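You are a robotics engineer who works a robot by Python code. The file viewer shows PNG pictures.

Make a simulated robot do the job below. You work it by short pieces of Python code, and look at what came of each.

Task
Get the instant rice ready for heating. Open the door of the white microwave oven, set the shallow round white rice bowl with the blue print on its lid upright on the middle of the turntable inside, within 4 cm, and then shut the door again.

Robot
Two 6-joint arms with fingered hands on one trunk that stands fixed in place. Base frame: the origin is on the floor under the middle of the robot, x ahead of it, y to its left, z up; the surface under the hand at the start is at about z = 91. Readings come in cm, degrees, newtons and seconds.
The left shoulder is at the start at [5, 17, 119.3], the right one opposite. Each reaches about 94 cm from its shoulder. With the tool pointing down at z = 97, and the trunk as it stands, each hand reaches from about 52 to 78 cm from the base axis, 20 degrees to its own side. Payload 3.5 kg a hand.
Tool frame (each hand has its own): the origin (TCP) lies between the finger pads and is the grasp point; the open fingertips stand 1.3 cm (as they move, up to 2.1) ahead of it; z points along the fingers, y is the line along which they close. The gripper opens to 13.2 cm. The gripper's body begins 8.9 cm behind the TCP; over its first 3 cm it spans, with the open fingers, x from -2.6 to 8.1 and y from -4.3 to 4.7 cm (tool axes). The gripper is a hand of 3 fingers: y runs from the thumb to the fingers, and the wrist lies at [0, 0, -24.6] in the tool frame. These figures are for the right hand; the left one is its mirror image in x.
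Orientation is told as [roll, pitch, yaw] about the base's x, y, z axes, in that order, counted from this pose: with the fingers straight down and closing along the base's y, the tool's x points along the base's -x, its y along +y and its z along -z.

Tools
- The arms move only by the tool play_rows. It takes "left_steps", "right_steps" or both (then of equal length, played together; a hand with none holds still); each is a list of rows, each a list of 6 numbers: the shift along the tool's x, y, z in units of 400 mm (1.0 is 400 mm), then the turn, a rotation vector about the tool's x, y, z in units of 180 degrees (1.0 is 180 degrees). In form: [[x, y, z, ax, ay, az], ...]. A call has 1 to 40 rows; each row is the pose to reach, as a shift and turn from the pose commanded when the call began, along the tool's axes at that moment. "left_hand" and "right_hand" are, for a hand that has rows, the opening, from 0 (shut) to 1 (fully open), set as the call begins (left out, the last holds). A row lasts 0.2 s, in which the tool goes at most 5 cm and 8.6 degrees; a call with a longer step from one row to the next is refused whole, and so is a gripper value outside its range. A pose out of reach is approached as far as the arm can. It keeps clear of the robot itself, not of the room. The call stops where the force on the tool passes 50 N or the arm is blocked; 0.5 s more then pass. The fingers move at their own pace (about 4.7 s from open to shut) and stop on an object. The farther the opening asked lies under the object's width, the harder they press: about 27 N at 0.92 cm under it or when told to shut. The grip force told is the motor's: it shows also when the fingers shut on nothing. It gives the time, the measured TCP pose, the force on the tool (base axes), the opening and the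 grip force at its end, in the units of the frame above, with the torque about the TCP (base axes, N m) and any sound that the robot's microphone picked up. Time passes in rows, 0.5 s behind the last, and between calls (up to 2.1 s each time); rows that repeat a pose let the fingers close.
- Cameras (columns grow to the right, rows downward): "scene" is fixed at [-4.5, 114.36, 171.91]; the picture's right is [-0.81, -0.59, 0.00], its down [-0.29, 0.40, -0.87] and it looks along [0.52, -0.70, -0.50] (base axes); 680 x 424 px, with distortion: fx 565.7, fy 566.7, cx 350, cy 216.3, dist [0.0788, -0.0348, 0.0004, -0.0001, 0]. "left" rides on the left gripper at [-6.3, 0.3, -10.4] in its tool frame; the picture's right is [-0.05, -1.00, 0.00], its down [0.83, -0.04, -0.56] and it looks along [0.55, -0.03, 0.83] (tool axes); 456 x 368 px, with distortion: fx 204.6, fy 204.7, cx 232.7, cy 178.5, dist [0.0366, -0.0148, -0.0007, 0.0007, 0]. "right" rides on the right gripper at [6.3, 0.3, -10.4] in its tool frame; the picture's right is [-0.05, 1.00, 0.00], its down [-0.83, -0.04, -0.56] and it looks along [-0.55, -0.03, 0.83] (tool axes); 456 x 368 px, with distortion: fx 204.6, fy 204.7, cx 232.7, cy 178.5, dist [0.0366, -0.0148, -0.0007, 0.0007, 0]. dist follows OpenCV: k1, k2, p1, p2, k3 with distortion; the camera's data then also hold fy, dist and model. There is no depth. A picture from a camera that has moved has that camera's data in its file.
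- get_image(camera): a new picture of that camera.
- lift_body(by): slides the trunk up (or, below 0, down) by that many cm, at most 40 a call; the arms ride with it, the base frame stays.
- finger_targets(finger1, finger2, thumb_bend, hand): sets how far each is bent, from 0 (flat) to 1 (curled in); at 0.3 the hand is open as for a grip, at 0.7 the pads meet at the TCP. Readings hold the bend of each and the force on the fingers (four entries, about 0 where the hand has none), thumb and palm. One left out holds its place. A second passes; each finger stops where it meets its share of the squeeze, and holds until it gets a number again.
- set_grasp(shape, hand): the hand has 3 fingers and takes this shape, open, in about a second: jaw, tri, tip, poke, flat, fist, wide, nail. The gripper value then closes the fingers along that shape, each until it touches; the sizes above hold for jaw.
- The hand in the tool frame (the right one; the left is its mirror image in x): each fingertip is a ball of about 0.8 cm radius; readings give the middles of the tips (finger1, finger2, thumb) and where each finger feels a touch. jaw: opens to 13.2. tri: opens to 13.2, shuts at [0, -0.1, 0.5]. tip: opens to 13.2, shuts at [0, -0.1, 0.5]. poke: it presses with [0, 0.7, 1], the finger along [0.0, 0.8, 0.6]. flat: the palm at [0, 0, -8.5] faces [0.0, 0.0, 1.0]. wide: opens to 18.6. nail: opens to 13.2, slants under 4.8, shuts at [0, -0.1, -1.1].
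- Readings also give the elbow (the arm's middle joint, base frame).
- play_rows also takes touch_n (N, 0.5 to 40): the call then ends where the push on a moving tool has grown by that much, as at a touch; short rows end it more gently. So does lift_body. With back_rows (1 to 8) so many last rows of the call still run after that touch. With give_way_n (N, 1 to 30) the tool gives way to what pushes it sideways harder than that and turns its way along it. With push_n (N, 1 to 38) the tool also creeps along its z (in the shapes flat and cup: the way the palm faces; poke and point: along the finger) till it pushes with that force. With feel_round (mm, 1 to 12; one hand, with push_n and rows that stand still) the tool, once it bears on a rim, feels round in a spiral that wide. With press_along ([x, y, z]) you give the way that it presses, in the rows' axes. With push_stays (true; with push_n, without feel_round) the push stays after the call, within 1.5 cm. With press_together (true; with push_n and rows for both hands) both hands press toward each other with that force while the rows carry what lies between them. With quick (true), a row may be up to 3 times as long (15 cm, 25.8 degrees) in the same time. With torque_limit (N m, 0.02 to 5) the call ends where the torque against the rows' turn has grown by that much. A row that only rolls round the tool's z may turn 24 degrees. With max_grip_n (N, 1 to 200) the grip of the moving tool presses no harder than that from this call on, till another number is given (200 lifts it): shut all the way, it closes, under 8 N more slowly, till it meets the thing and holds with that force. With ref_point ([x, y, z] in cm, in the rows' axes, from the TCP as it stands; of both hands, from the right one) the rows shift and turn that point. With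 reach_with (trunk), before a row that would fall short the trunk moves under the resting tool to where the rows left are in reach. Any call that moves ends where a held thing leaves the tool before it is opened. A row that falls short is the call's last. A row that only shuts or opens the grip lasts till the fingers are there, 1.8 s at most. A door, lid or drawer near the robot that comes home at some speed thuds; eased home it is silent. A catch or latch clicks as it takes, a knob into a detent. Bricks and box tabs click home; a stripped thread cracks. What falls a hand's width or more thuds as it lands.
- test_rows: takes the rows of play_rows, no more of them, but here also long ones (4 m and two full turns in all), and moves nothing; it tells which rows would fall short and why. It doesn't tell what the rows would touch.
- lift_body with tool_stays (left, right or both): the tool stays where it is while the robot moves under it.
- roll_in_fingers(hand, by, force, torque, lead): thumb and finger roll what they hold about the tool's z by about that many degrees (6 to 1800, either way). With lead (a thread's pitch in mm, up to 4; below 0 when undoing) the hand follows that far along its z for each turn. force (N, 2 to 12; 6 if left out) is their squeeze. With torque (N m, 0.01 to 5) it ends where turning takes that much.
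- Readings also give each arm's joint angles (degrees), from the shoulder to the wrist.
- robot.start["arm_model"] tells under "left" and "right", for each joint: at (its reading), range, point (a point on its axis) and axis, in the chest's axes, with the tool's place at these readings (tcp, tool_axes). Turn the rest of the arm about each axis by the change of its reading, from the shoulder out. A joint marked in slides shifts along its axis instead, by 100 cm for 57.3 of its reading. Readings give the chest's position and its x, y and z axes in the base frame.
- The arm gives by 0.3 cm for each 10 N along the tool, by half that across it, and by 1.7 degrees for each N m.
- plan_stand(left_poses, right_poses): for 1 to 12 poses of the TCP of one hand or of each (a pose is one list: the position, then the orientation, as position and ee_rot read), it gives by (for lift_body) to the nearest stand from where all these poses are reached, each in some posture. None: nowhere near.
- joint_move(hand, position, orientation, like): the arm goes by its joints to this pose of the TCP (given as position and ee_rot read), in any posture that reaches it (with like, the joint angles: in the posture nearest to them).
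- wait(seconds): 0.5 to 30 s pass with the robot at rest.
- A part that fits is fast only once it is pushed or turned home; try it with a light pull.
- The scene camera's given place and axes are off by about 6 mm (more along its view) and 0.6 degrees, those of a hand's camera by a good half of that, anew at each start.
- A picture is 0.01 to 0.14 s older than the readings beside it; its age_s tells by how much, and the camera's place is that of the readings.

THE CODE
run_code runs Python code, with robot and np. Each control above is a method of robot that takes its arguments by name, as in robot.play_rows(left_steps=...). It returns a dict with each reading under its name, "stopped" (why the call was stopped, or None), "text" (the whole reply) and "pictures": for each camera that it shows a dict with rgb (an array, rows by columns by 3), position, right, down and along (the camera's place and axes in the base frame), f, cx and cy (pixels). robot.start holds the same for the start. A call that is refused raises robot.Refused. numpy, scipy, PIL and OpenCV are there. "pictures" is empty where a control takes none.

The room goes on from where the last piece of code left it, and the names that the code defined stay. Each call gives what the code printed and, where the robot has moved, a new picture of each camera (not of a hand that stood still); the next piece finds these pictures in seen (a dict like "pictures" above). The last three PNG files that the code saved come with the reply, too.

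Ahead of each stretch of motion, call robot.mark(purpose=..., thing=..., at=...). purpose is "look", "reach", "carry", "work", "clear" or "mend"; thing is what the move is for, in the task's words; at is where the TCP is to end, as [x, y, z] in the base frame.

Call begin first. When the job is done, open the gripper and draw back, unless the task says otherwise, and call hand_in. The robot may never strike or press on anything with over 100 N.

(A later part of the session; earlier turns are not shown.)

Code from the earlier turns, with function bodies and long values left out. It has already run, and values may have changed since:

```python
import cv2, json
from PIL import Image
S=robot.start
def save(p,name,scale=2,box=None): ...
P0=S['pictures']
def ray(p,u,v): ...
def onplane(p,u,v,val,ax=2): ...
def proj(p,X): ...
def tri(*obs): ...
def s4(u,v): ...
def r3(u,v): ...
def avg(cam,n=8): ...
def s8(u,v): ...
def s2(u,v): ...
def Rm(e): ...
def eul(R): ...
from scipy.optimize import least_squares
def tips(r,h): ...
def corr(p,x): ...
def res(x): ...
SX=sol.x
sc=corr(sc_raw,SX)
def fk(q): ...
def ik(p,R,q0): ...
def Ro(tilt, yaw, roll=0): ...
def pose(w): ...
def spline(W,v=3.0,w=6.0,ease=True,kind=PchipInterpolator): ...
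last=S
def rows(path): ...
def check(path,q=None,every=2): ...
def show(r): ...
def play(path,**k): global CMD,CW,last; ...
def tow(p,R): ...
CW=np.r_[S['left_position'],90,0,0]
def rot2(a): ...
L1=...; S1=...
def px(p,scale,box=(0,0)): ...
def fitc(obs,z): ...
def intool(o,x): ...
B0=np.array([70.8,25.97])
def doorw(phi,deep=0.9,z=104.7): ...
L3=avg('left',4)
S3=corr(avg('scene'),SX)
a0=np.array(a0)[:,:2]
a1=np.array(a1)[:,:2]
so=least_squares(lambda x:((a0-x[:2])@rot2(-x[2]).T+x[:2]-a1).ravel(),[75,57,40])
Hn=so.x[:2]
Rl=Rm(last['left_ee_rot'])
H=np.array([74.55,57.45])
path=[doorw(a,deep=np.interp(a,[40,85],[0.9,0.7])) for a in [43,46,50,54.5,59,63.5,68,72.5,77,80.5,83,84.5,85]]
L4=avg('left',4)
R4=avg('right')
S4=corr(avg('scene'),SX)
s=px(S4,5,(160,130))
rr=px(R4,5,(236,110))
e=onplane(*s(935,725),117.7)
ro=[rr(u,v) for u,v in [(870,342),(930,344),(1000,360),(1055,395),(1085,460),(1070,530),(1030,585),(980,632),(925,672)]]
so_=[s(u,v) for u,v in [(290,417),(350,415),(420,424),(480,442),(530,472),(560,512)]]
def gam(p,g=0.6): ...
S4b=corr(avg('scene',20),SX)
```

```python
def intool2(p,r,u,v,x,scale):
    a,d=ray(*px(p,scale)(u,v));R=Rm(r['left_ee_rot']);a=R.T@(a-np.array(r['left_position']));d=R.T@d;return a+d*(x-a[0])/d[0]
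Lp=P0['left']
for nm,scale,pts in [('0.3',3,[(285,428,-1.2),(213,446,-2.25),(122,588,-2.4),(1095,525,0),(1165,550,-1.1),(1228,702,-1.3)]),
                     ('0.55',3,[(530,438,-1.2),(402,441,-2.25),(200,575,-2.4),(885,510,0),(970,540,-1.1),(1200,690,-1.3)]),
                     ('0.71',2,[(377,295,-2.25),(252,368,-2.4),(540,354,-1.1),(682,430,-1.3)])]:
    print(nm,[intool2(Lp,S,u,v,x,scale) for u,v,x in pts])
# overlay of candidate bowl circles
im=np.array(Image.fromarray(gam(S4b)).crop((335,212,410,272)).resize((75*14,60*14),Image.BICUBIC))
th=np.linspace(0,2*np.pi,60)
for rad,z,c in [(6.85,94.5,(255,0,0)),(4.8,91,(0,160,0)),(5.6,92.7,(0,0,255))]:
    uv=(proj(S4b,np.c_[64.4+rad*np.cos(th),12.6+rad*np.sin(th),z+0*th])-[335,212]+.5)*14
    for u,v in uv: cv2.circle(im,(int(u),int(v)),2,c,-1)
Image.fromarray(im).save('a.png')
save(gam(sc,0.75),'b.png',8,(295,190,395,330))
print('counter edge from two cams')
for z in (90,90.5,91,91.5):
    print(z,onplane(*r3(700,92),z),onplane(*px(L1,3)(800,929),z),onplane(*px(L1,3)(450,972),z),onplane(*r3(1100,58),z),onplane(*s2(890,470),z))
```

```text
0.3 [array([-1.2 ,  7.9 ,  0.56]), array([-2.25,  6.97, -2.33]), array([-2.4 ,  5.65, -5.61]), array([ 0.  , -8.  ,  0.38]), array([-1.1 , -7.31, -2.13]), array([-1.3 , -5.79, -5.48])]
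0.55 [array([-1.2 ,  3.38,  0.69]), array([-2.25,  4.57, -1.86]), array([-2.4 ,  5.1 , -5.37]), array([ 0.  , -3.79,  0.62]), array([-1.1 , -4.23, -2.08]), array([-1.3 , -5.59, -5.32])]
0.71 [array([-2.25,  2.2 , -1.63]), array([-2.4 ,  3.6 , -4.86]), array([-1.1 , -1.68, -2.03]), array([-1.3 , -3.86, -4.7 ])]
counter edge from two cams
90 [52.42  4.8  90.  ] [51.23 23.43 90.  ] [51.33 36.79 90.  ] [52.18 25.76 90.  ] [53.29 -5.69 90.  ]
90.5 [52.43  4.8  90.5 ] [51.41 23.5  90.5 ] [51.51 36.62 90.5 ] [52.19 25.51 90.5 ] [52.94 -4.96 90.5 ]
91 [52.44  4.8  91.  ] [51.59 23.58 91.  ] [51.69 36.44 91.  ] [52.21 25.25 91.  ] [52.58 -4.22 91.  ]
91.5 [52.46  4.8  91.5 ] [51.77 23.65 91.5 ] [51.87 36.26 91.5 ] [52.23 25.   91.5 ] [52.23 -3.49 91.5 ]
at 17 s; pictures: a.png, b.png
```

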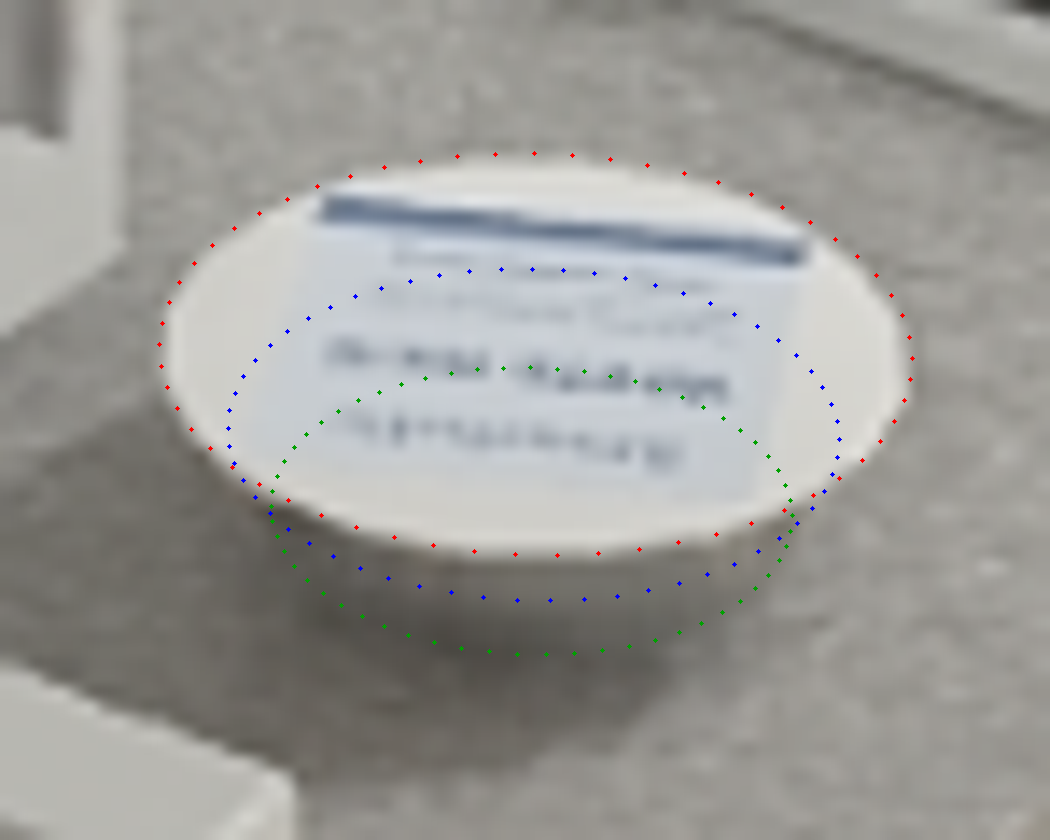

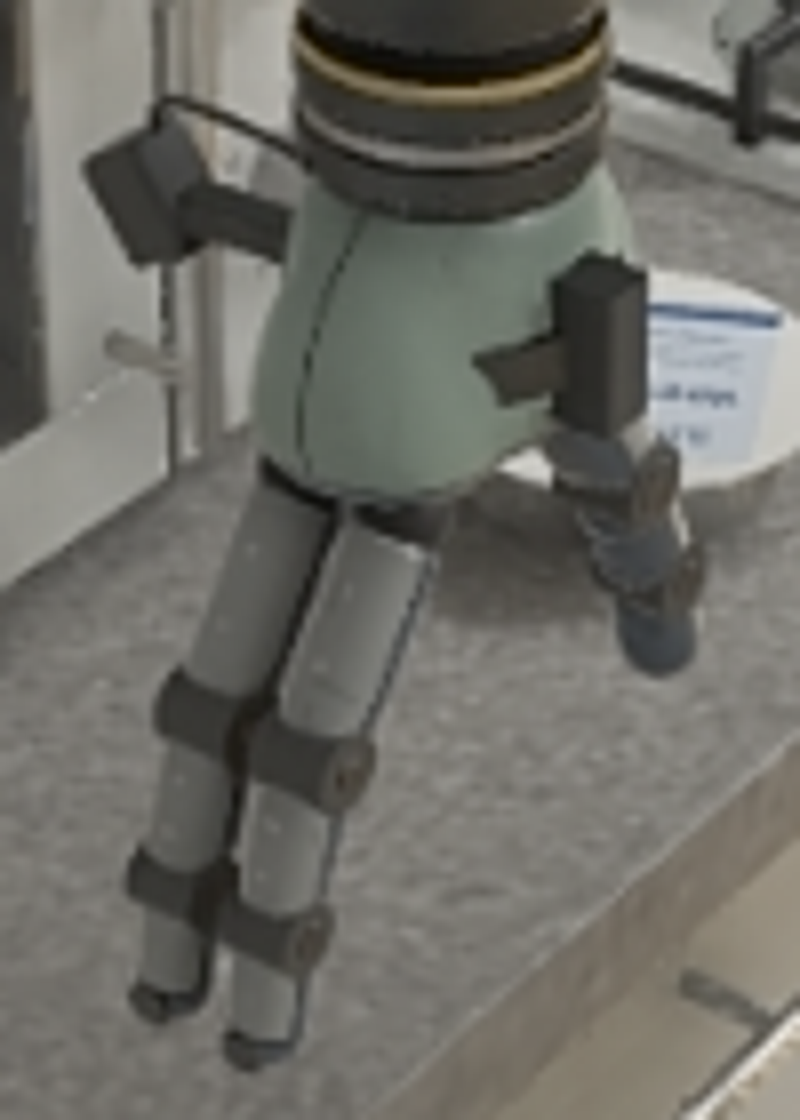

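```python
from scipy.optimize import linprog
TY=[0.6,3.3,5.45,7.4,10.15]
FJ=np.array([[0.6,.45,1.9,-1.85,3.65,-4.8],[3.3,.5,4.3,-2.05,5.2,-5.4],[5.45,.5,5.7,-2.2,5.55,-5.7],[7.4,.5,6.8,-2.2,5.6,-5.6],[10.15,-1.3,8.6,-3.5,6.4,-6.2]])
def finger(ty,x,sg):
    j=np.array([np.interp(ty,TY,FJ[:,k]) for k in range(6)]).reshape(3,2);j=np.vstack([j,[3.2,-10.4]])
    t=np.linspace(0,3,46);y=np.interp(t,range(4),j[:,0]);z=np.interp(t,range(4),j[:,1])
    return np.c_[x+0*t,sg*y,z],np.interp(t,range(4),[.8,.87,1,1.1]),t
def sd(P,prof):
    q=np.c_[np.hypot(P[:,0],P[:,1]),P[:,2]];best=np.full(len(P),1e9);C=np.zeros_like(q)
    for a,b in zip(prof,prof[1:]):
        a=np.array(a,float);b=np.array(b,float);t=np.clip((q-a)@(b-a)/((b-a)@(b-a)),0,1);c=a+t[:,None]*(b-a);d=np.linalg.norm(q-c,axis=1);m=d<best;best[m]=d[m];C[m]=c[m]
    return best,np.c_[P[:,:2]/q[:,:1]*C[:,:1],C[:,1]]
profs={'flange':[(0,0),(4.8,0),(6.2,3.3),(6.8,3.3),(6.8,3.5),(0,3.5)],'hull':[(0,0),(4.8,0),(6.8,3.4),(6.8,3.5),(0,3.5)]}
def contacts(tilt,roll,clear,d,prof):
    R=Ro(tilt,0,roll);F=[(-1.2,1),(1.2,1),(0,-1)]
    low=min((finger(6.5,x,sg)[0]@R.T)[0,2]-.8 for x,sg in F);p=np.array([d,0,clear-low]);out=[]
    for x,sg in F:
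        for ty in np.arange(10.1,2,-.05):
            P,rad,t=finger(ty,x,sg);P=P@R.T+p;dd,C=sd(P,prof);i=np.argmin(dd-rad)
            if dd[i]<rad[i]: out.append((ty,t[i],C[i],(C[i]-P[i])/dd[i]));break
    return p,out
def mu_need(cs,Fs=8):
    def ok(mu):
        cols=[];A2=[]
        for k,(ty,t,c,n) in enumerate(cs):
            a=np.cross(n,[.1,.2,1]);a/=np.linalg.norm(a);b=np.cross(n,a)
            for an in np.arange(12)*np.pi/6:
                f=n+mu*(np.cos(an)*a+np.sin(an)*b);cols.append(np.r_[f,np.cross(c-[0,0,1.9],f),-f[1]*(k==0),-f[1]*(k==1)])
        return linprog(np.zeros(len(cols)),A_eq=np.array(cols).T,b_eq=[0,0,2.2,0,0,0,Fs/2,Fs/2]).status==0
    for mu in (.2,.3,.4,.5,.6,.8,1,1.5,2):
        if ok(mu):return mu
    return 9
out=[]
for tilt in (20,24,28):
  for roll in (0,3,6):
    for clear in (0.3,0.7):
      for d in (-1.5,-.7,0,.8):
        m=[];
        for k,pr in profs.items():
            p,cs=contacts(tilt,roll,clear,d,pr);m.append(mu_need(cs) if len(cs)==3 else 9)
            if k=='flange':desc=' | '.join(f'ty{c[0]:.1f} t{c[1]:.1f} x{c[2][0]:.1f} h{c[2][2]:.1f} nz{c[3][2]:.2f}' for c in cs)
        print(tilt,roll,clear,d,'h%.1f'%p[2],m,desc)
```

```text
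[1, 1.5] ty7.5 t0.1 x-0.8 h3.5 nz-0.43 | ty6.1 t0.0 x-1.3 h1.8 nz0.39 | ty7.5 t0.5 x-2.2 h3.3 nz0.18
20 0 0.7 -0.7 h2.8 [2, 9] ty7.5 t0.2 x-0.4 h3.5 nz-0.60 | ty7.0 t1.3 x-3.8 h3.3 nz0.53 | ty7.8 t0.8 x-2.2 h3.4 nz0.00
20 0 0.7 0 h2.8 [9, 9] ty7.5 t0.3 x0.1 h3.5 nz-0.68 | ty7.9 t1.5 x-3.7 h3.3 nz0.29 | ty8.1 t1.1 x-2.5 h3.5 nz-0.36
20 0 0.7 0.8 h2.8 [9, 9] ty7.5 t0.3 x0.7 h3.5 nz-0.74 | ty8.6 t1.7 x-3.7 h3.3 nz0.00 | ty8.5 t1.3 x-2.3 h3.5 nz-0.57
20 3 0.3 -1.5 h2.1 [1.5, 1] ty7.7 t0.3 x-1.4 h3.5 nz-0.34 | ty5.9 t0.0 x-1.2 h1.4 nz0.39 | ty6.5 t1.1 x-3.8 h3.3 nz0.70
20 3 0.3 -0.7 h2.1 [0.8, 2] ty7.8 t0.5 x-1.0 h3.5 nz-0.51 | ty6.0 t0.3 x-1.1 h1.6 nz0.39 | ty7.5 t1.4 x-3.7 h3.3 nz0.33
20 3 0.3 0 h2.1 [9, 9] ty7.9 t0.5 x-0.5 h3.5 nz-0.61 | ty7.5 t1.7 x-4.1 h3.3 nz0.54 | ty8.2 t1.5 x-3.5 h3.3 nz0.17
20 3 0.3 0.8 h2.1 [9, 9] ty7.9 t0.7 x-0.1 h3.5 nz-0.74 | ty8.6 t1.8 x-3.9 h3.3 nz0.26 | ty9.0 t1.8 x-3.8 h3.5 nz-0.10
20 3 0.7 -1.5 h2.5 [1, 2] ty7.5 t0.1 x-0.7 h3.5 nz-0.51 | ty6.1 t0.0 x-1.2 h1.8 nz0.39 | ty7.1 t0.9 x-3.2 h3.3 nz0.53
20 3 0.7 -0.7 h2.5 [9, 9] ty7.6 t0.1 x-0.1 h3.5 nz-0.59 | ty7.0 t1.3 x-3.7 h3.3 nz0.55 | ty7.7 t1.2 x-3.2 h3.3 nz0.13
20 3 0.7 0 h2.5 [9, 9] ty7.6 t0.3 x0.2 h3.5 nz-0.73 | ty7.9 t1.5 x-3.6 h3.3 nz0.30 | ty8.2 t1.4 x-3.3 h3.5 nz0.00
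20 3 0.7 0.8 h2.5 [9, 9] ty7.5 t0.3 x0.8 h3.5 nz-0.78 | ty8.7 t1.7 x-3.6 h3.3 nz0.00 | ty8.9 t1.6 x-3.3 h3.5 nz-0.28
20 6 0.3 -1.5 h1.9 [0.5, 1] ty7.7 t0.2 x-1.0 h3.5 nz-0.46 | ty5.9 t0.0 x-1.1 h1.5 nz0.39 | ty6.0 t0.0 x-1.1 h1.5 nz0.39
20 6 0.3 -0.7 h1.9 [9, 2] ty7.8 t0.3 x-0.6 h3.5 nz-0.63 | ty6.3 t1.4 x-3.9 h3.3 nz0.76 | ty6.5 t1.5 x-4.1 h3.3 nz0.73
20 6 0.3 0 h1.9 [9, 9] ty7.8 t0.4 x-0.1 h3.5 nz-0.69 | ty7.7 t1.6 x-3.8 h3.3 nz0.44 | ty7.8 t1.7 x-4.0 h3.3 nz0.45
20 6 0.3 0.8 h1.9 [9, 9] ty7.8 t0.5 x0.5 h3.5 nz-0.75 | ty8.7 t1.8 x-3.8 h3.3 nz0.09 | ty8.9 t1.9 x-4.0 h3.3 nz0.12
20 6 0.7 -1.5 h2.3 [9, 2] ty7.5 t0.0 x-0.4 h3.5 nz-0.69 | ty6.2 t1.1 x-3.8 h3.3 nz0.69 | ty6.2 t1.2 x-4.0 h3.3 nz0.67
20 6 0.7 -0.7 h2.3 [9, 9] ty7.5 t0.0 x0.3 h3.5 nz-0.67 | ty7.4 t1.3 x-3.4 h3.3 nz0.46 | ty7.4 t1.4 x-3.8 h3.3 nz0.42
20 6 0.7 0 h2.3 [9, 9] ty7.5 t0.1 x0.7 h3.5 nz-0.79 | ty8.0 t1.4 x-3.3 h3.3 nz0.19 | ty8.1 t1.5 x-3.7 h3.3 nz0.19
20 6 0.7 0.8 h2.3 [9, 9] ty7.4 t0.2 x1.3 h3.5 nz-0.82 | ty8.7 t1.7 x-3.5 h3.5 nz0.00 | ty8.9 t1.8 x-3.9 h3.5 nz-0.01
24 0 0.3 -1.5 h2.4 [0.8, 1.5] ty7.6 t0.3 x-1.4 h3.5 nz-0.27 | ty5.9 t0.0 x-1.4 h1.4 nz0.39 | ty7.4 t0.8 x-2.7 h3.3 nz0.26
24 0 0.3 -0.7 h2.4 [2, 2] ty7.7 t0.4 x-0.8 h3.5 nz-0.40 | ty6.7 t1.4 x-4.0 h3.3 nz0.59 | ty7.8 t1.1 x-2.9 h3.5 nz-0.07
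24 0 0.3 0 h2.4 [2, 2] ty7.8 t0.5 x-0.4 h3.5 nz-0.50 | ty7.8 t1.5 x-3.8 h3.3 nz0.33 | ty8.2 t1.2 x-2.6 h3.5 nz-0.25
24 0 0.3 0.8 h2.4 [9, 9] ty7.8 t0.6 x0.0 h3.5 nz-0.68 | ty8.7 t1.7 x-3.8 h3.4 nz0.00 | ty8.6 t1.3 x-2.4 h3.5 nz-0.51
24 0 0.7 -1.5 h2.8 [1.5, 1.5] ty7.5 t0.1 x-0.7 h3.5 nz-0.39 | ty6.2 t1.1 x-4.0 h3.3 nz0.59 | ty7.5 t0.5 x-2.2 h3.3 nz0.10
24 0 0.7 -0.7 h2.8 [1.5, 1.5] ty7.5 t0.1 x-0.2 h3.5 nz-0.49 | ty7.4 t1.3 x-3.6 h3.3 nz0.37 | ty7.8 t0.8 x-2.2 h3.5 nz-0.08
24 0 0.7 0 h2.8 [2, 2] ty7.5 t0.2 x0.3 h3.5 nz-0.58 | ty8.0 t1.4 x-3.5 h3.3 nz0.06 | ty8.1 t0.9 x-1.8 h3.5 nz-0.22
24 0 0.7 0.8 h2.8 [2, 2] ty7.5 t0.3 x0.9 h3.5 nz-0.65 | ty8.7 t1.6 x-3.5 h3.5 nz-0.10 | ty8.3 t1.1 x-1.8 h3.5 nz-0.62
24 3 0.3 -1.5 h2.1 [1, 1.5] ty7.7 t0.3 x-1.3 h3.5 nz-0.35 | ty5.9 t0.0 x-1.2 h1.4 nz0.39 | ty6.9 t1.1 x-3.7 h3.3 nz0.50
24 3 0.3 -0.7 h2.1 [9, 9] ty7.8 t0.4 x-0.7 h3.5 nz-0.47 | ty6.8 t1.4 x-3.9 h3.3 nz0.61 | ty7.7 t1.3 x-3.5 h3.3 nz0.13
24 3 0.3 0 h2.1 [9, 9] ty7.9 t0.5 x-0.3 h3.5 nz-0.57 | ty7.9 t1.5 x-3.7 h3.3 nz0.32 | ty8.3 t1.5 x-3.4 h3.4 nz0.00
24 3 0.3 0.8 h2.1 [9, 9] ty7.9 t0.5 x0.3 h3.5 nz-0.65 | ty8.8 t1.7 x-3.7 h3.4 nz0.00 | ty9.0 t1.7 x-3.4 h3.5 nz-0.30
24 3 0.7 -1.5 h2.5 [2, 9] ty7.6 t0.1 x-0.6 h3.5 nz-0.46 | ty6.3 t1.1 x-3.9 h3.3 nz0.61 | ty7.2 t0.9 x-3.0 h3.3 nz0.46
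24 3 0.7 -0.7 h2.5 [2, 2] ty7.6 t0.1 x-0.0 h3.5 nz-0.56 | ty7.4 t1.3 x-3.5 h3.3 nz0.36 | ty7.8 t1.1 x-3.0 h3.3 nz0.00
24 3 0.7 0 h2.5 [9, 9] ty7.6 t0.2 x0.5 h3.5 nz-0.64 | ty8.0 t1.4 x-3.4 h3.3 nz0.05 | ty8.2 t1.3 x-3.1 h3.5 nz-0.17
24 3 0.7 0.8 h2.5 [9, 9] ty7.5 t0.3 x1.1 h3.5 nz-0.69 | ty8.7 t1.6 x-3.4 h3.5 nz-0.12 | ty8.8 t1.5 x-2.9 h3.5 nz-0.43
24 6 0.3 -1.5 h1.9 [0.5, 1.5] ty7.7 t0.2 x-0.8 h3.5 nz-0.44 | ty5.9 t0.0 x-1.1 h1.5 nz0.39 | ty6.0 t0.0 x-1.2 h1.4 nz0.39
24 6 0.3 -0.7 h1.9 [9, 9] ty7.8 t0.3 x-0.3 h3.5 nz-0.55 | ty7.3 t1.4 x-3.7 h3.3 nz0.45 | ty7.4 t1.5 x-3.9 h3.3 nz0.47
24 6 0.3 0 h1.9 [9, 9] ty7.8 t0.3 x0.2 h3.5 nz-0.63 | ty8.0 t1.5 x-3.6 h3.3 nz0.14 | ty8.1 t1.6 x-3.8 h3.3 nz0.18
24 6 0.3 0.8 h1.9 [9, 9] ty7.8 t0.5 x0.6 h3.5 nz-0.77 | ty8.9 t1.7 x-3.6 h3.5 nz-0.04 | ty9.0 t1.9 x-4.0 h3.5 nz-0.09
24 6 0.7 -1.5 h2.3 [9, 9] ty7.5 t0.0 x-0.3 h3.5 nz-0.62 | ty6.6 t1.1 x-3.6 h3.3 nz0.55 | ty6.6 t1.1 x-3.8 h3.3 nz0.57
24 6 0.7 -0.7 h2.3 [9, 9] ty7.5 t0.0 x0.4 h3.5 nz-0.62 | ty7.5 t1.2 x-3.2 h3.3 nz0.27 | ty7.6 t1.3 x-3.6 h3.3 nz0.22
24 6 0.7 0 h2.3 [9, 9] ty7.5 t0.1 x1.0 h3.5 nz-0.68 | ty8.1 t1.4 x-3.3 h3.4 nz0.00 | ty8.2 t1.4 x-3.4 h3.3 nz0.06
24 6 0.7 0.8 h2.3 [9, 9] ty7.4 t0.2 x1.5 h3.5 nz-0.79 | ty8.7 t1.6 x-3.2 h3.5 nz-0.29 | ty8.9 t1.7 x-3.5 h3.5 nz-0.21
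28 0 0.3 -1.5 h2.4 [0.8, 1.5] ty7.6 t0.3 x-1.3 h3.5 nz-0.27 | ty5.9 t0.0 x-1.4 h1.4 nz0.39 | ty7.5 t0.7 x-2.6 h3.3 nz0.23
28 0 0.3 -0.7 h2.4 [1.5, 1.5] ty7.8 t0.4 x-0.8 h3.5 nz-0.41 | ty7.2 t1.4 x-3.9 h3.3 nz0.32 | ty7.9 t1.1 x-2.7 h3.5 nz-0.16
28 0 0.3 0 h2.4 [2, 2] ty7.8 t0.5 x-0.3 h3.5 nz-0.52 | ty8.0 t1.5 x-3.6 h3.3 nz0.10 | ty8.2 t1.1 x-2.4 h3.5 nz-0.35
28 0 0.3 0.8 h2.4 [2, 2] ty7.8 t0.5 x0.3 h3.5 nz-0.62 | ty8.8 t1.7 x-3.6 h3.5 nz-0.14 | ty8.5 t1.2 x-2.0 h3.5 nz-0.54
28 0 0.7 -1.5 h2.8 [1.5, 1.5] ty7.5 t0.1 x-0.7 h3.5 nz-0.32 | ty6.5 t1.1 x-3.8 h3.3 nz0.49 | ty7.5 t0.5 x-2.2 h3.3 nz0.03
28 0 0.7 -0.7 h2.8 [1.5, 1.5] ty7.6 t0.1 x-0.1 h3.5 nz-0.44 | ty7.5 t1.2 x-3.4 h3.3 nz0.22 | ty7.8 t0.7 x-2.0 h3.5 nz-0.12
28 0 0.7 0 h2.8 [1.5, 1.5] ty7.6 t0.2 x0.4 h3.5 nz-0.54 | ty8.0 t1.3 x-3.3 h3.4 nz0.00 | ty8.0 t0.8 x-1.6 h3.5 nz-0.28
28 0 0.7 0.8 h2.8 [1.5, 1.5] ty7.5 t0.3 x1.0 h3.5 nz-0.62 | ty8.6 t1.5 x-3.1 h3.5 nz-0.24 | ty8.2 t0.9 x-1.1 h3.5 nz-0.42
28 3 0.3 -1.5 h2.1 [9, 2] ty7.7 t0.3 x-1.2 h3.5 nz-0.35 | ty5.9 t1.2 x-4.1 h3.3 nz0.71 | ty7.1 t1.1 x-3.6 h3.3 nz0.30
28 3 0.3 -0.7 h2.1 [2, 2] ty7.8 t0.4 x-0.6 h3.5 nz-0.49 | ty7.4 t1.4 x-3.8 h3.3 nz0.33 | ty7.8 t1.3 x-3.3 h3.3 nz0.00
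28 3 0.3 0 h2.1 [9, 9] ty7.9 t0.5 x-0.2 h3.5 nz-0.59 | ty8.1 t1.5 x-3.5 h3.3 nz0.07 | ty8.3 t1.4 x-3.2 h3.5 nz-0.13
28 3 0.3 0.8 h2.1 [9, 9] ty7.8 t0.5 x0.5 h3.5 nz-0.68 | ty8.8 t1.7 x-3.5 h3.5 nz-0.15 | ty8.9 t1.5 x-2.8 h3.5 nz-0.33
28 3 0.7 -1.5 h2.5 [1.5, 2] ty7.6 t0.1 x-0.5 h3.5 nz-0.40 | ty6.6 t1.1 x-3.6 h3.3 nz0.50 | ty7.4 t0.9 x-2.9 h3.3 nz0.30
28 3 0.7 -0.7 h2.5 [2, 2] ty7.6 t0.1 x0.0 h3.5 nz-0.51 | ty7.5 t1.2 x-3.3 h3.3 nz0.20 | ty7.8 t1.1 x-3.0 h3.5 nz-0.00
28 3 0.7 0 h2.5 [2, 2] ty7.6 t0.2 x0.6 h3.5 nz-0.61 | ty8.1 t1.4 x-3.3 h3.5 nz-0.04 | ty8.2 t1.2 x-2.7 h3.5 nz-0.21
28 3 0.7 0.8 h2.5 [2, 2] ty7.5 t0.3 x1.2 h3.5 nz-0.66 | ty8.7 t1.5 x-3.0 h3.5 nz-0.27 | ty8.6 t1.3 x-2.3 h3.5 nz-0.40
28 6 0.3 -1.5 h1.9 [9, 2] ty7.8 t0.2 x-0.7 h3.5 nz-0.41 | ty6.3 t1.2 x-3.9 h3.3 nz0.57 | ty6.4 t1.3 x-4.1 h3.3 nz0.51
28 6 0.3 -0.7 h1.9 [9, 9] ty7.8 t0.3 x-0.2 h3.5 nz-0.53 | ty7.5 t1.3 x-3.5 h3.3 nz0.26 | ty7.6 t1.4 x-3.8 h3.3 nz0.27
28 6 0.3 0 h1.9 [9, 9] ty7.8 t0.3 x0.3 h3.5 nz-0.62 | ty8.1 t1.5 x-3.4 h3.4 nz0.00 | ty8.3 t1.5 x-3.6 h3.4 nz0.00
28 6 0.3 0.8 h1.9 [9, 9] ty7.8 t0.4 x0.9 h3.5 nz-0.68 | ty8.9 t1.6 x-3.2 h3.5 nz-0.23 | ty9.1 t1.7 x-3.6 h3.5 nz-0.27
28 6 0.7 -1.5 h2.3 [9, 9] ty7.6 t0.0 x-0.2 h3.5 nz-0.55 | ty6.9 t1.1 x-3.5 h3.3 nz0.33 | ty6.9 t1.1 x-3.7 h3.3 nz0.35
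28 6 0.7 -0.7 h2.3 [9, 9] ty7.6 t0.1 x0.4 h3.5 nz-0.64 | ty7.6 t1.1 x-3.0 h3.3 nz0.11 | ty7.7 t1.3 x-3.4 h3.3 nz0.06
28 6 0.7 0 h2.3 [9, 9] ty7.5 t0.1 x0.9 h3.5 nz-0.70 | ty8.1 t1.3 x-3.0 h3.5 nz-0.12 | ty8.2 t1.4 x-3.3 h3.5 nz-0.03
28 6 0.7 0.8 h2.3 [9, 9] ty7.4 t0.2 x1.5 h3.5 nz-0.74 | ty8.6 t1.4 x-2.6 h3.5 nz-0.35 | ty8.9 t1.5 x-3.1 h3.5 nz-0.35
at 17 s; pictures: none, as the robot has not moved
```

```python
for tilt in (15,17):
  for roll in (4,6):
    for clear in (0.2,0.5):
      for d in (-1.8,-1.3,-.8,-.3):
        m=[]
        for k,pr in profs.items():
            p,cs=contacts(tilt,roll,clear,d,pr);m.append(mu_need(cs) if len(cs)==3 else 9)
            if k=='flange':desc=' | '.join(f't{c[1]:.1f} x{c[2][0]:.1f} nz{c[3][2]:.2f}' for c in cs)
        print(tilt,roll,clear,d,'h%.2f'%p[2],m,desc)
def toolcam(p,r):
    R=Rm(r[1]);q=dict(p);q['position']=R.T@(p['position']-np.array(r[0]))
    for k in('right','down','along'):q[k]=R.T@p[k]
    return q
ta=toolcam(sc,(S['left_position'],S['left_ee_rot']));tb=toolcam(S1,([64.24,26.64,105.14],[0.4,-47.1,-8.1]))
print('box corner',tri(px(ta,8,(295,190))(610,432),px(tb,5,(240,100))(665,624)))
print('knob tip',tri(px(L1,3)(1018,258),px(R4,5,(236,110))(401,293)))
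def handpts(w,ty):
    p,R=pose(w);P=[];Rr=[]
    for x,sg in [(-1.2,1),(1.2,1),(0,-1)]:
        a,b,_=finger(ty,x,sg);P+=list(a[::3]);Rr+=list(b[::3]+.15)
    for a,b in [([0,1.8,-11.5],3),([0,-1.8,-11.5],3),([0,0,-17],4),([0,0,-24.6],6),([-7,0,-11.5],2.3)]:P.append(a);Rr.append(b)
    return np.array(P)@R.T+p,np.array(Rr)
def doorclear(w,ty,phi):
    P,Rr=handpts(w,ty);q=(P[:,:2]-H)@rot2(phi).T+H
    d=np.linalg.norm(q-np.clip(q,[74.5,23.1],[77.2,57.5]),axis=1)-Rr
    return round(d.min(),1),round((np.linalg.norm(q-B0,axis=1)-Rr-.6).min(),1)
w1=np.array([43.5,58.6,104.7,22,-40,0])
p2=[CW+(w1-CW)*t for t in (.1,.3,.5,.7,.9,1)]+spline([w1,[40.9,60.7,104.7,22,-37],[36.5,59.5,104.7,22,-29],[35.2,54,104.7,22,-27],[37,47.5,104.5,22,-31],[47,32.5,102.5,21,-44,3],[57.8,18.0,98.0,18,-42,6]],v=3.2)
print(len(p2));check(p2);print([doorclear(w,2.4,86.2) for w in p2[5:]])
print(robot.test_rows(left_steps=rows(p2))['text'])
```

```text
15 4 0.2 -1.8 h1.85 [0.6, 0.8] t0.3 x-1.7 nz-0.19 | t0.0 x-1.3 nz0.39 | t0.0 x-1.3 nz0.39
15 4 0.2 -1.3 h1.85 [0.4, 0.6] t0.5 x-1.6 nz-0.32 | t0.0 x-0.9 nz0.39 | t0.1 x-1.0 nz0.39
15 4 0.2 -0.8 h1.85 [0.4, 0.6] t0.5 x-1.4 nz-0.40 | t0.1 x-0.8 nz0.39 | t0.3 x-1.0 nz0.39
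15 4 0.2 -0.3 h1.85 [1.5, 1.5] t0.7 x-1.3 nz-0.52 | t0.3 x-0.8 nz0.39 | t1.6 x-4.2 nz0.78
15 4 0.5 -1.8 h2.15 [0.6, 0.8] t0.1 x-1.2 nz-0.39 | t0.0 x-1.3 nz0.39 | t0.0 x-1.3 nz0.39
15 4 0.5 -1.3 h2.15 [0.4, 0.8] t0.3 x-1.1 nz-0.52 | t0.0 x-0.9 nz0.39 | t0.1 x-1.0 nz0.39
15 4 0.5 -0.8 h2.15 [1.5, 1.5] t0.3 x-0.9 nz-0.57 | t0.2 x-0.9 nz0.39 | t1.3 x-3.8 nz0.77
15 4 0.5 -0.3 h2.15 [1, 2] t0.5 x-0.7 nz-0.68 | t0.4 x-0.9 nz0.39 | t1.5 x-3.9 nz0.56
15 6 0.2 -1.8 h1.79 [0.6, 0.6] t0.2 x-1.4 nz-0.33 | t0.0 x-1.3 nz0.39 | t0.0 x-1.3 nz0.39
15 6 0.2 -1.3 h1.79 [0.3, 0.6] t0.3 x-1.3 nz-0.45 | t0.0 x-0.9 nz0.39 | t0.0 x-0.9 nz0.39
15 6 0.2 -0.8 h1.79 [0.3, 0.8] t0.5 x-1.2 nz-0.57 | t0.1 x-0.7 nz0.39 | t0.2 x-0.9 nz0.39
15 6 0.2 -0.3 h1.79 [0.4, 1.5] t0.5 x-0.9 nz-0.64 | t0.4 x-0.9 nz0.39 | t0.4 x-0.9 nz0.39
15 6 0.5 -1.8 h2.09 [0.8, 0.8] t0.0 x-0.8 nz-0.53 | t0.0 x-1.3 nz0.39 | t0.0 x-1.3 nz0.39
15 6 0.5 -1.3 h2.09 [0.4, 1] t0.1 x-0.7 nz-0.64 | t0.0 x-0.8 nz0.39 | t0.0 x-0.9 nz0.39
15 6 0.5 -0.8 h2.09 [0.5, 1.5] t0.2 x-0.4 nz-0.70 | t0.2 x-0.9 nz0.39 | t0.3 x-1.0 nz0.39
15 6 0.5 -0.3 h2.09 [9, 9] t0.3 x-0.2 nz-0.74 | t1.5 x-3.8 nz0.84 | t1.6 x-4.2 nz0.74
17 4 0.2 -1.8 h1.86 [0.6, 0.8] t0.3 x-1.7 nz-0.21 | t0.0 x-1.4 nz0.39 | t0.0 x-1.3 nz0.39
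17 4 0.2 -1.3 h1.86 [0.4, 0.6] t0.4 x-1.4 nz-0.30 | t0.0 x-0.9 nz0.39 | t0.1 x-1.0 nz0.39
17 4 0.2 -0.8 h1.86 [0.4, 0.8] t0.5 x-1.3 nz-0.44 | t0.1 x-0.8 nz0.39 | t0.3 x-1.2 nz0.39
17 4 0.2 -0.3 h1.86 [1, 1.5] t0.7 x-1.2 nz-0.57 | t0.4 x-1.0 nz0.39 | t1.6 x-4.1 nz0.64
17 4 0.5 -1.8 h2.16 [0.6, 0.8] t0.1 x-1.2 nz-0.38 | t0.0 x-1.4 nz0.39 | t0.0 x-1.3 nz0.39
17 4 0.5 -1.3 h2.16 [1.5, 1] t0.2 x-0.9 nz-0.47 | t0.0 x-0.9 nz0.39 | t1.2 x-3.9 nz0.79
17 4 0.5 -0.8 h2.16 [1, 1.5] t0.3 x-0.8 nz-0.59 | t0.2 x-0.9 nz0.39 | t1.3 x-3.7 nz0.65
17 4 0.5 -0.3 h2.16 [9, 9] t0.4 x-0.5 nz-0.65 | t1.5 x-4.0 nz0.76 | t1.5 x-3.7 nz0.47
17 6 0.2 -1.8 h1.80 [0.6, 0.6] t0.2 x-1.3 nz-0.33 | t0.0 x-1.3 nz0.39 | t0.0 x-1.3 nz0.39
17 6 0.2 -1.3 h1.80 [0.3, 0.8] t0.3 x-1.2 nz-0.47 | t0.0 x-0.9 nz0.39 | t0.0 x-0.9 nz0.39
17 6 0.2 -0.8 h1.80 [0.4, 1] t0.4 x-0.9 nz-0.56 | t0.2 x-0.9 nz0.39 | t0.3 x-1.1 nz0.39
17 6 0.2 -0.3 h1.80 [0.5, 2] t0.5 x-0.8 nz-0.67 | t0.5 x-1.0 nz0.39 | t0.5 x-1.1 nz0.39
17 6 0.5 -1.8 h2.10 [0.8, 1] t0.0 x-0.8 nz-0.49 | t0.0 x-1.3 nz0.39 | t0.0 x-1.3 nz0.39
17 6 0.5 -1.3 h2.10 [0.5, 1.5] t0.1 x-0.7 nz-0.62 | t0.1 x-1.0 nz0.39 | t0.1 x-1.0 nz0.39
17 6 0.5 -0.8 h2.10 [0.8, 2] t0.2 x-0.4 nz-0.70 | t0.3 x-1.0 nz0.39 | t0.3 x-1.1 nz0.39
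17 6 0.5 -0.3 h2.10 [9, 9] t0.3 x-0.1 nz-0.74 | t1.5 x-3.7 nz0.66 | t1.6 x-4.1 nz0.60
box corner (array([  4.09,   0.29, -10.62]), [0.01, 0.01])
knob tip (array([ 71.14,  17.29, 102.85]), [0.17, 0.17])
26
0 [ 43.4  58.1 104.7  22.  -40.    0. ] [  69.4   84.8   10.2   65.4 -105.8  -12.5] dq 0.3 
2 [ 43.4  58.3 104.7  22.  -40.    0. ] [  69.5   84.8   10.3   65.4 -105.9  -12.5] dq 0.1 
4 [ 43.5  58.5 104.7  22.  -40.    0. ] [  69.5   84.8   10.5   65.4 -106.   -12.5] dq 0.1 
6 [ 42.8  59.5 104.7  22.  -39.4   0. ] [  70.5   84.8   10.7   65.3 -106.3  -12.6] dq 1.0 
8 [ 37.9  60.2 104.7  22.  -31.7   0. ] [  76.3   84.5    8.6   65.6 -104.4  -12.1] dq 3.5 
10 [ 35.2  54.9 104.7  22.  -27.1   0. ] [  78.4   83.7    4.4   65.9 -101.8  -11.8] dq 2.0 
12 [ 36.5  48.8 104.6  22.  -30.    0. ] [  74.8   82.9    1.8   65.9 -100.9  -12.3] dq 2.4 
14 [ 39.2  43.1 104.2  21.9 -35.2   0.4] [ 68.4  81.9   0.4  66.1 -99.4 -13.1] dq 3.5 
16 [ 42.9  37.9 103.5  21.5 -40.9   1.6] [ 60.2  80.6  -0.   66.8 -96.8 -14.5] dq 4.2 BAD
17 [ 44.8  35.5 103.   21.3 -43.    2.3] [ 56.   79.8  -0.1  67.4 -94.5 -15. ] dq 4.2 BAD
18 [ 46.7  32.9 102.6  21.  -44.    2.9] [ 51.8  78.9  -0.4  68.3 -91.3 -15.2] dq 4.2 BAD
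19 [ 48.5  30.4 102.1  20.7 -44.    3.4] [ 47.5  77.9  -0.7  69.4 -87.1 -15.3] dq 4.3 BAD
20 [ 50.3  27.9 101.4  20.3 -43.9   3.9] [ 43.1  76.6  -0.9  70.8 -82.7 -15.6] dq 4.4 BAD
21 [ 52.1  25.4 100.7  19.9 -43.8   4.5] [ 38.7  75.2  -1.   72.3 -78.2 -16.1] dq 4.6 BAD
22 [ 54.   22.9  99.9  19.3 -43.4   5. ] [ 34.3  73.7  -0.9  74.2 -73.5 -16.8] dq 4.7 BAD
23 [ 55.8  20.5  99.   18.7 -42.9   5.5] [ 29.9  72.2  -0.7  76.4 -68.6 -17.8] dq 4.9 BAD
24 [ 57.1  18.8  98.3  18.2 -42.3   5.8] [ 26.8  71.2  -0.4  78.1 -65.1 -18.6] dq 3.5 BAD
25 [ 57.8  18.   98.   18.  -42.    6. ] [ 25.2  70.6  -0.3  79.1 -63.3 -19.1] dq 1.8 BAD
[(np.float64(0.2), np.float64(1.0)), (np.float64(1.1), np.float64(0.6)), (np.float64(2.4), np.float64(1.4)), (np.float64(3.3), np.float64(2.4)), (np.float64(4.3), np.float64(3.6)), (np.float64(2.5), np.float64(4.7)), (np.float64(2.0), np.float64(6.2)), (np.float64(1.9), np.float64(7.0)), (np.float64(2.3), np.float64(7.7)), (np.float64(2.6), np.float64(8.8)), (np.float64(3.9), np.float64(10.3)), (np.float64(4.7), np.float64(11.0)), (np.float64(5.6), np.float64(10.3)), (np.float64(4.9), np.float64(9.7)), (np.float64(4.5), np.float64(10.2)), (np.float64(5.0), np.float64(11.2)), (np.float64(6.2), np.float64(12.6)), (np.float64(8.0), np.float64(14.4)), (np.float64(10.2), np.float64(16.5)), (np.float64(12.0), np.float64(18.1)), (np.float64(12.9), np.float64(19.0))]
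left hand would fall short: row 17, 18, 19, 20, 21, 22, 23, 24, 25, 26 (row 17: joint 3 at its end (1 is at the shoulder); short by 3.1 cm and 3.0 degrees; the last pose is in reach with the trunk moved by -30.0 cm; with reach_with the robot looks for a place from which the rows are in reach)
left fingertips at the last pose, as now bent (base frame): [[58.8, 17.7, 99.1], [58.3, 18.5, 96.8], [57.7, 17.6, 97.9]]
at 17 s; pictures: scene
```

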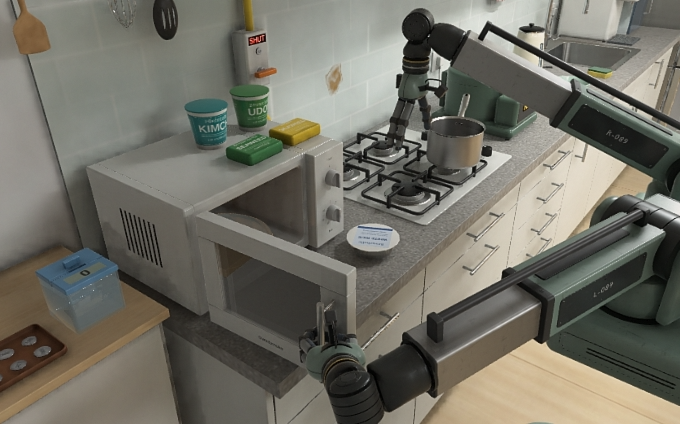

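```python
w1=np.array([43.35,58.65,104.7,22,-40,0])
p2=[CW+(w1-CW)*t for t in (.1,.3,.5,.7,.9,1)]+spline([w1,[40.9,60.9,104.7,22,-37],[36.3,59.7,104.7,22,-29],[35.0,54,104.7,22,-27],[37,47.5,104.3,22,-31],[48.6,34,101.5,20,-44,3],[59.2,17.6,97.8,17,-43,5]],v=3.2)
t=robot.test_rows(left_steps=rows(p2))['text'];print(t);print(np.array([doorclear(w,2.4,86.2) for w in p2[5:]]).T)
if 'fall short' not in t:
    robot.mark(purpose='reach',thing='rice bowl',at=[63.5,13.2,92.9])
    r=play(p2,left_hand=0.25)
    if not r['stopped']:
        last=robot.set_grasp(shape='wide',hand='left');show(last)
    L5=avg('left');save(L5,'a.png',3)
    R5=avg('right');save(R5,'b.png',5,(200,0,440,200))
    S5=corr(avg('scene'),SX);save(S5,'c.png',8,(300,190,450,320))
```

```text
every row is in reach
left fingertips at the last pose, as now bent (base frame): [[60.1, 17.3, 98.9], [59.7, 18.0, 96.6], [59.1, 17.2, 97.7]]
[[ 0.2  1.1  2.5  3.4  4.4  3.   2.3  1.8  2.2  2.   2.6  3.2  3.6  3.6  2.5  2.4  3.4  5.2  7.5 10.  12.  12.9]
 [ 0.9  0.6  1.4  2.5  3.8  4.6  6.   6.9  7.3  8.   9.   9.4  9.2  7.8  7.7  8.4  9.8 11.6 13.7 16.1 17.9 18.9]]
stopped None
clock: 23.4
left_position: [59.15, 17.32, 97.82]
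left_ee_rot: [15.2, -71.9, -59.1]
left_ft_force: [-0.6, 0.2, -0.3]
left_ft_torque: [-0.02, 0.01, 0.01]
left_gripper_width: 3.27
left_grip_force: 0.0
left_shape: jaw
left_bend: [0.6, 0.6, 0.6]
left_finger forces: [0.0, 0.1, 0.0, 0.0, 0.1, 0.0]
left_fingertips: [[-1.18, 2.42, 0.54], [1.16, 2.39, 0.61], [-0.06, -2.55, 0.36]]
left_joint angles: [23.8, 70.8, 0.0, 0.5, 79.7, -63.1, -18.0]
left_elbow: [33.26, 29.33, 108.41]
left joints allow a turn about the tool's z of: [150.0, -190.0]
trunk travel left (down, up): [-67.8, 3.2]
chest position: [-0.0, 0.05, 119.11]
stopped None
clock: 24.3
left_position: [59.14, 17.33, 97.82]
left_ee_rot: [15.2, -71.9, -59.1]
left_ft_force: [0.6, 0.0, 0.3]
left_ft_torque: [-0.02, 0.0, 0.0]
left_gripper_width: 14.62
left_grip_force: 0.1
left_shape: wide
left_bend: [0.05, 0.06, 0.34]
left_finger forces: [0.0, 0.0, 0.1, 0.1, 0.0, 0.1]
left_fingertips: [[-1.17, 9.93, -1.09], [1.25, 9.86, -0.99], [-0.02, -9.52, -0.98]]
left_joint angles: [23.8, 70.8, 0.0, 0.5, 79.7, -63.1, -18.0]
left_elbow: [33.26, 29.33, 108.41]
trunk travel left (down, up): [-67.8, 3.2]
chest position: [-0.0, 0.06, 119.11]
at 24 s; pictures: scene, left, a.png, b.png, c.png
```

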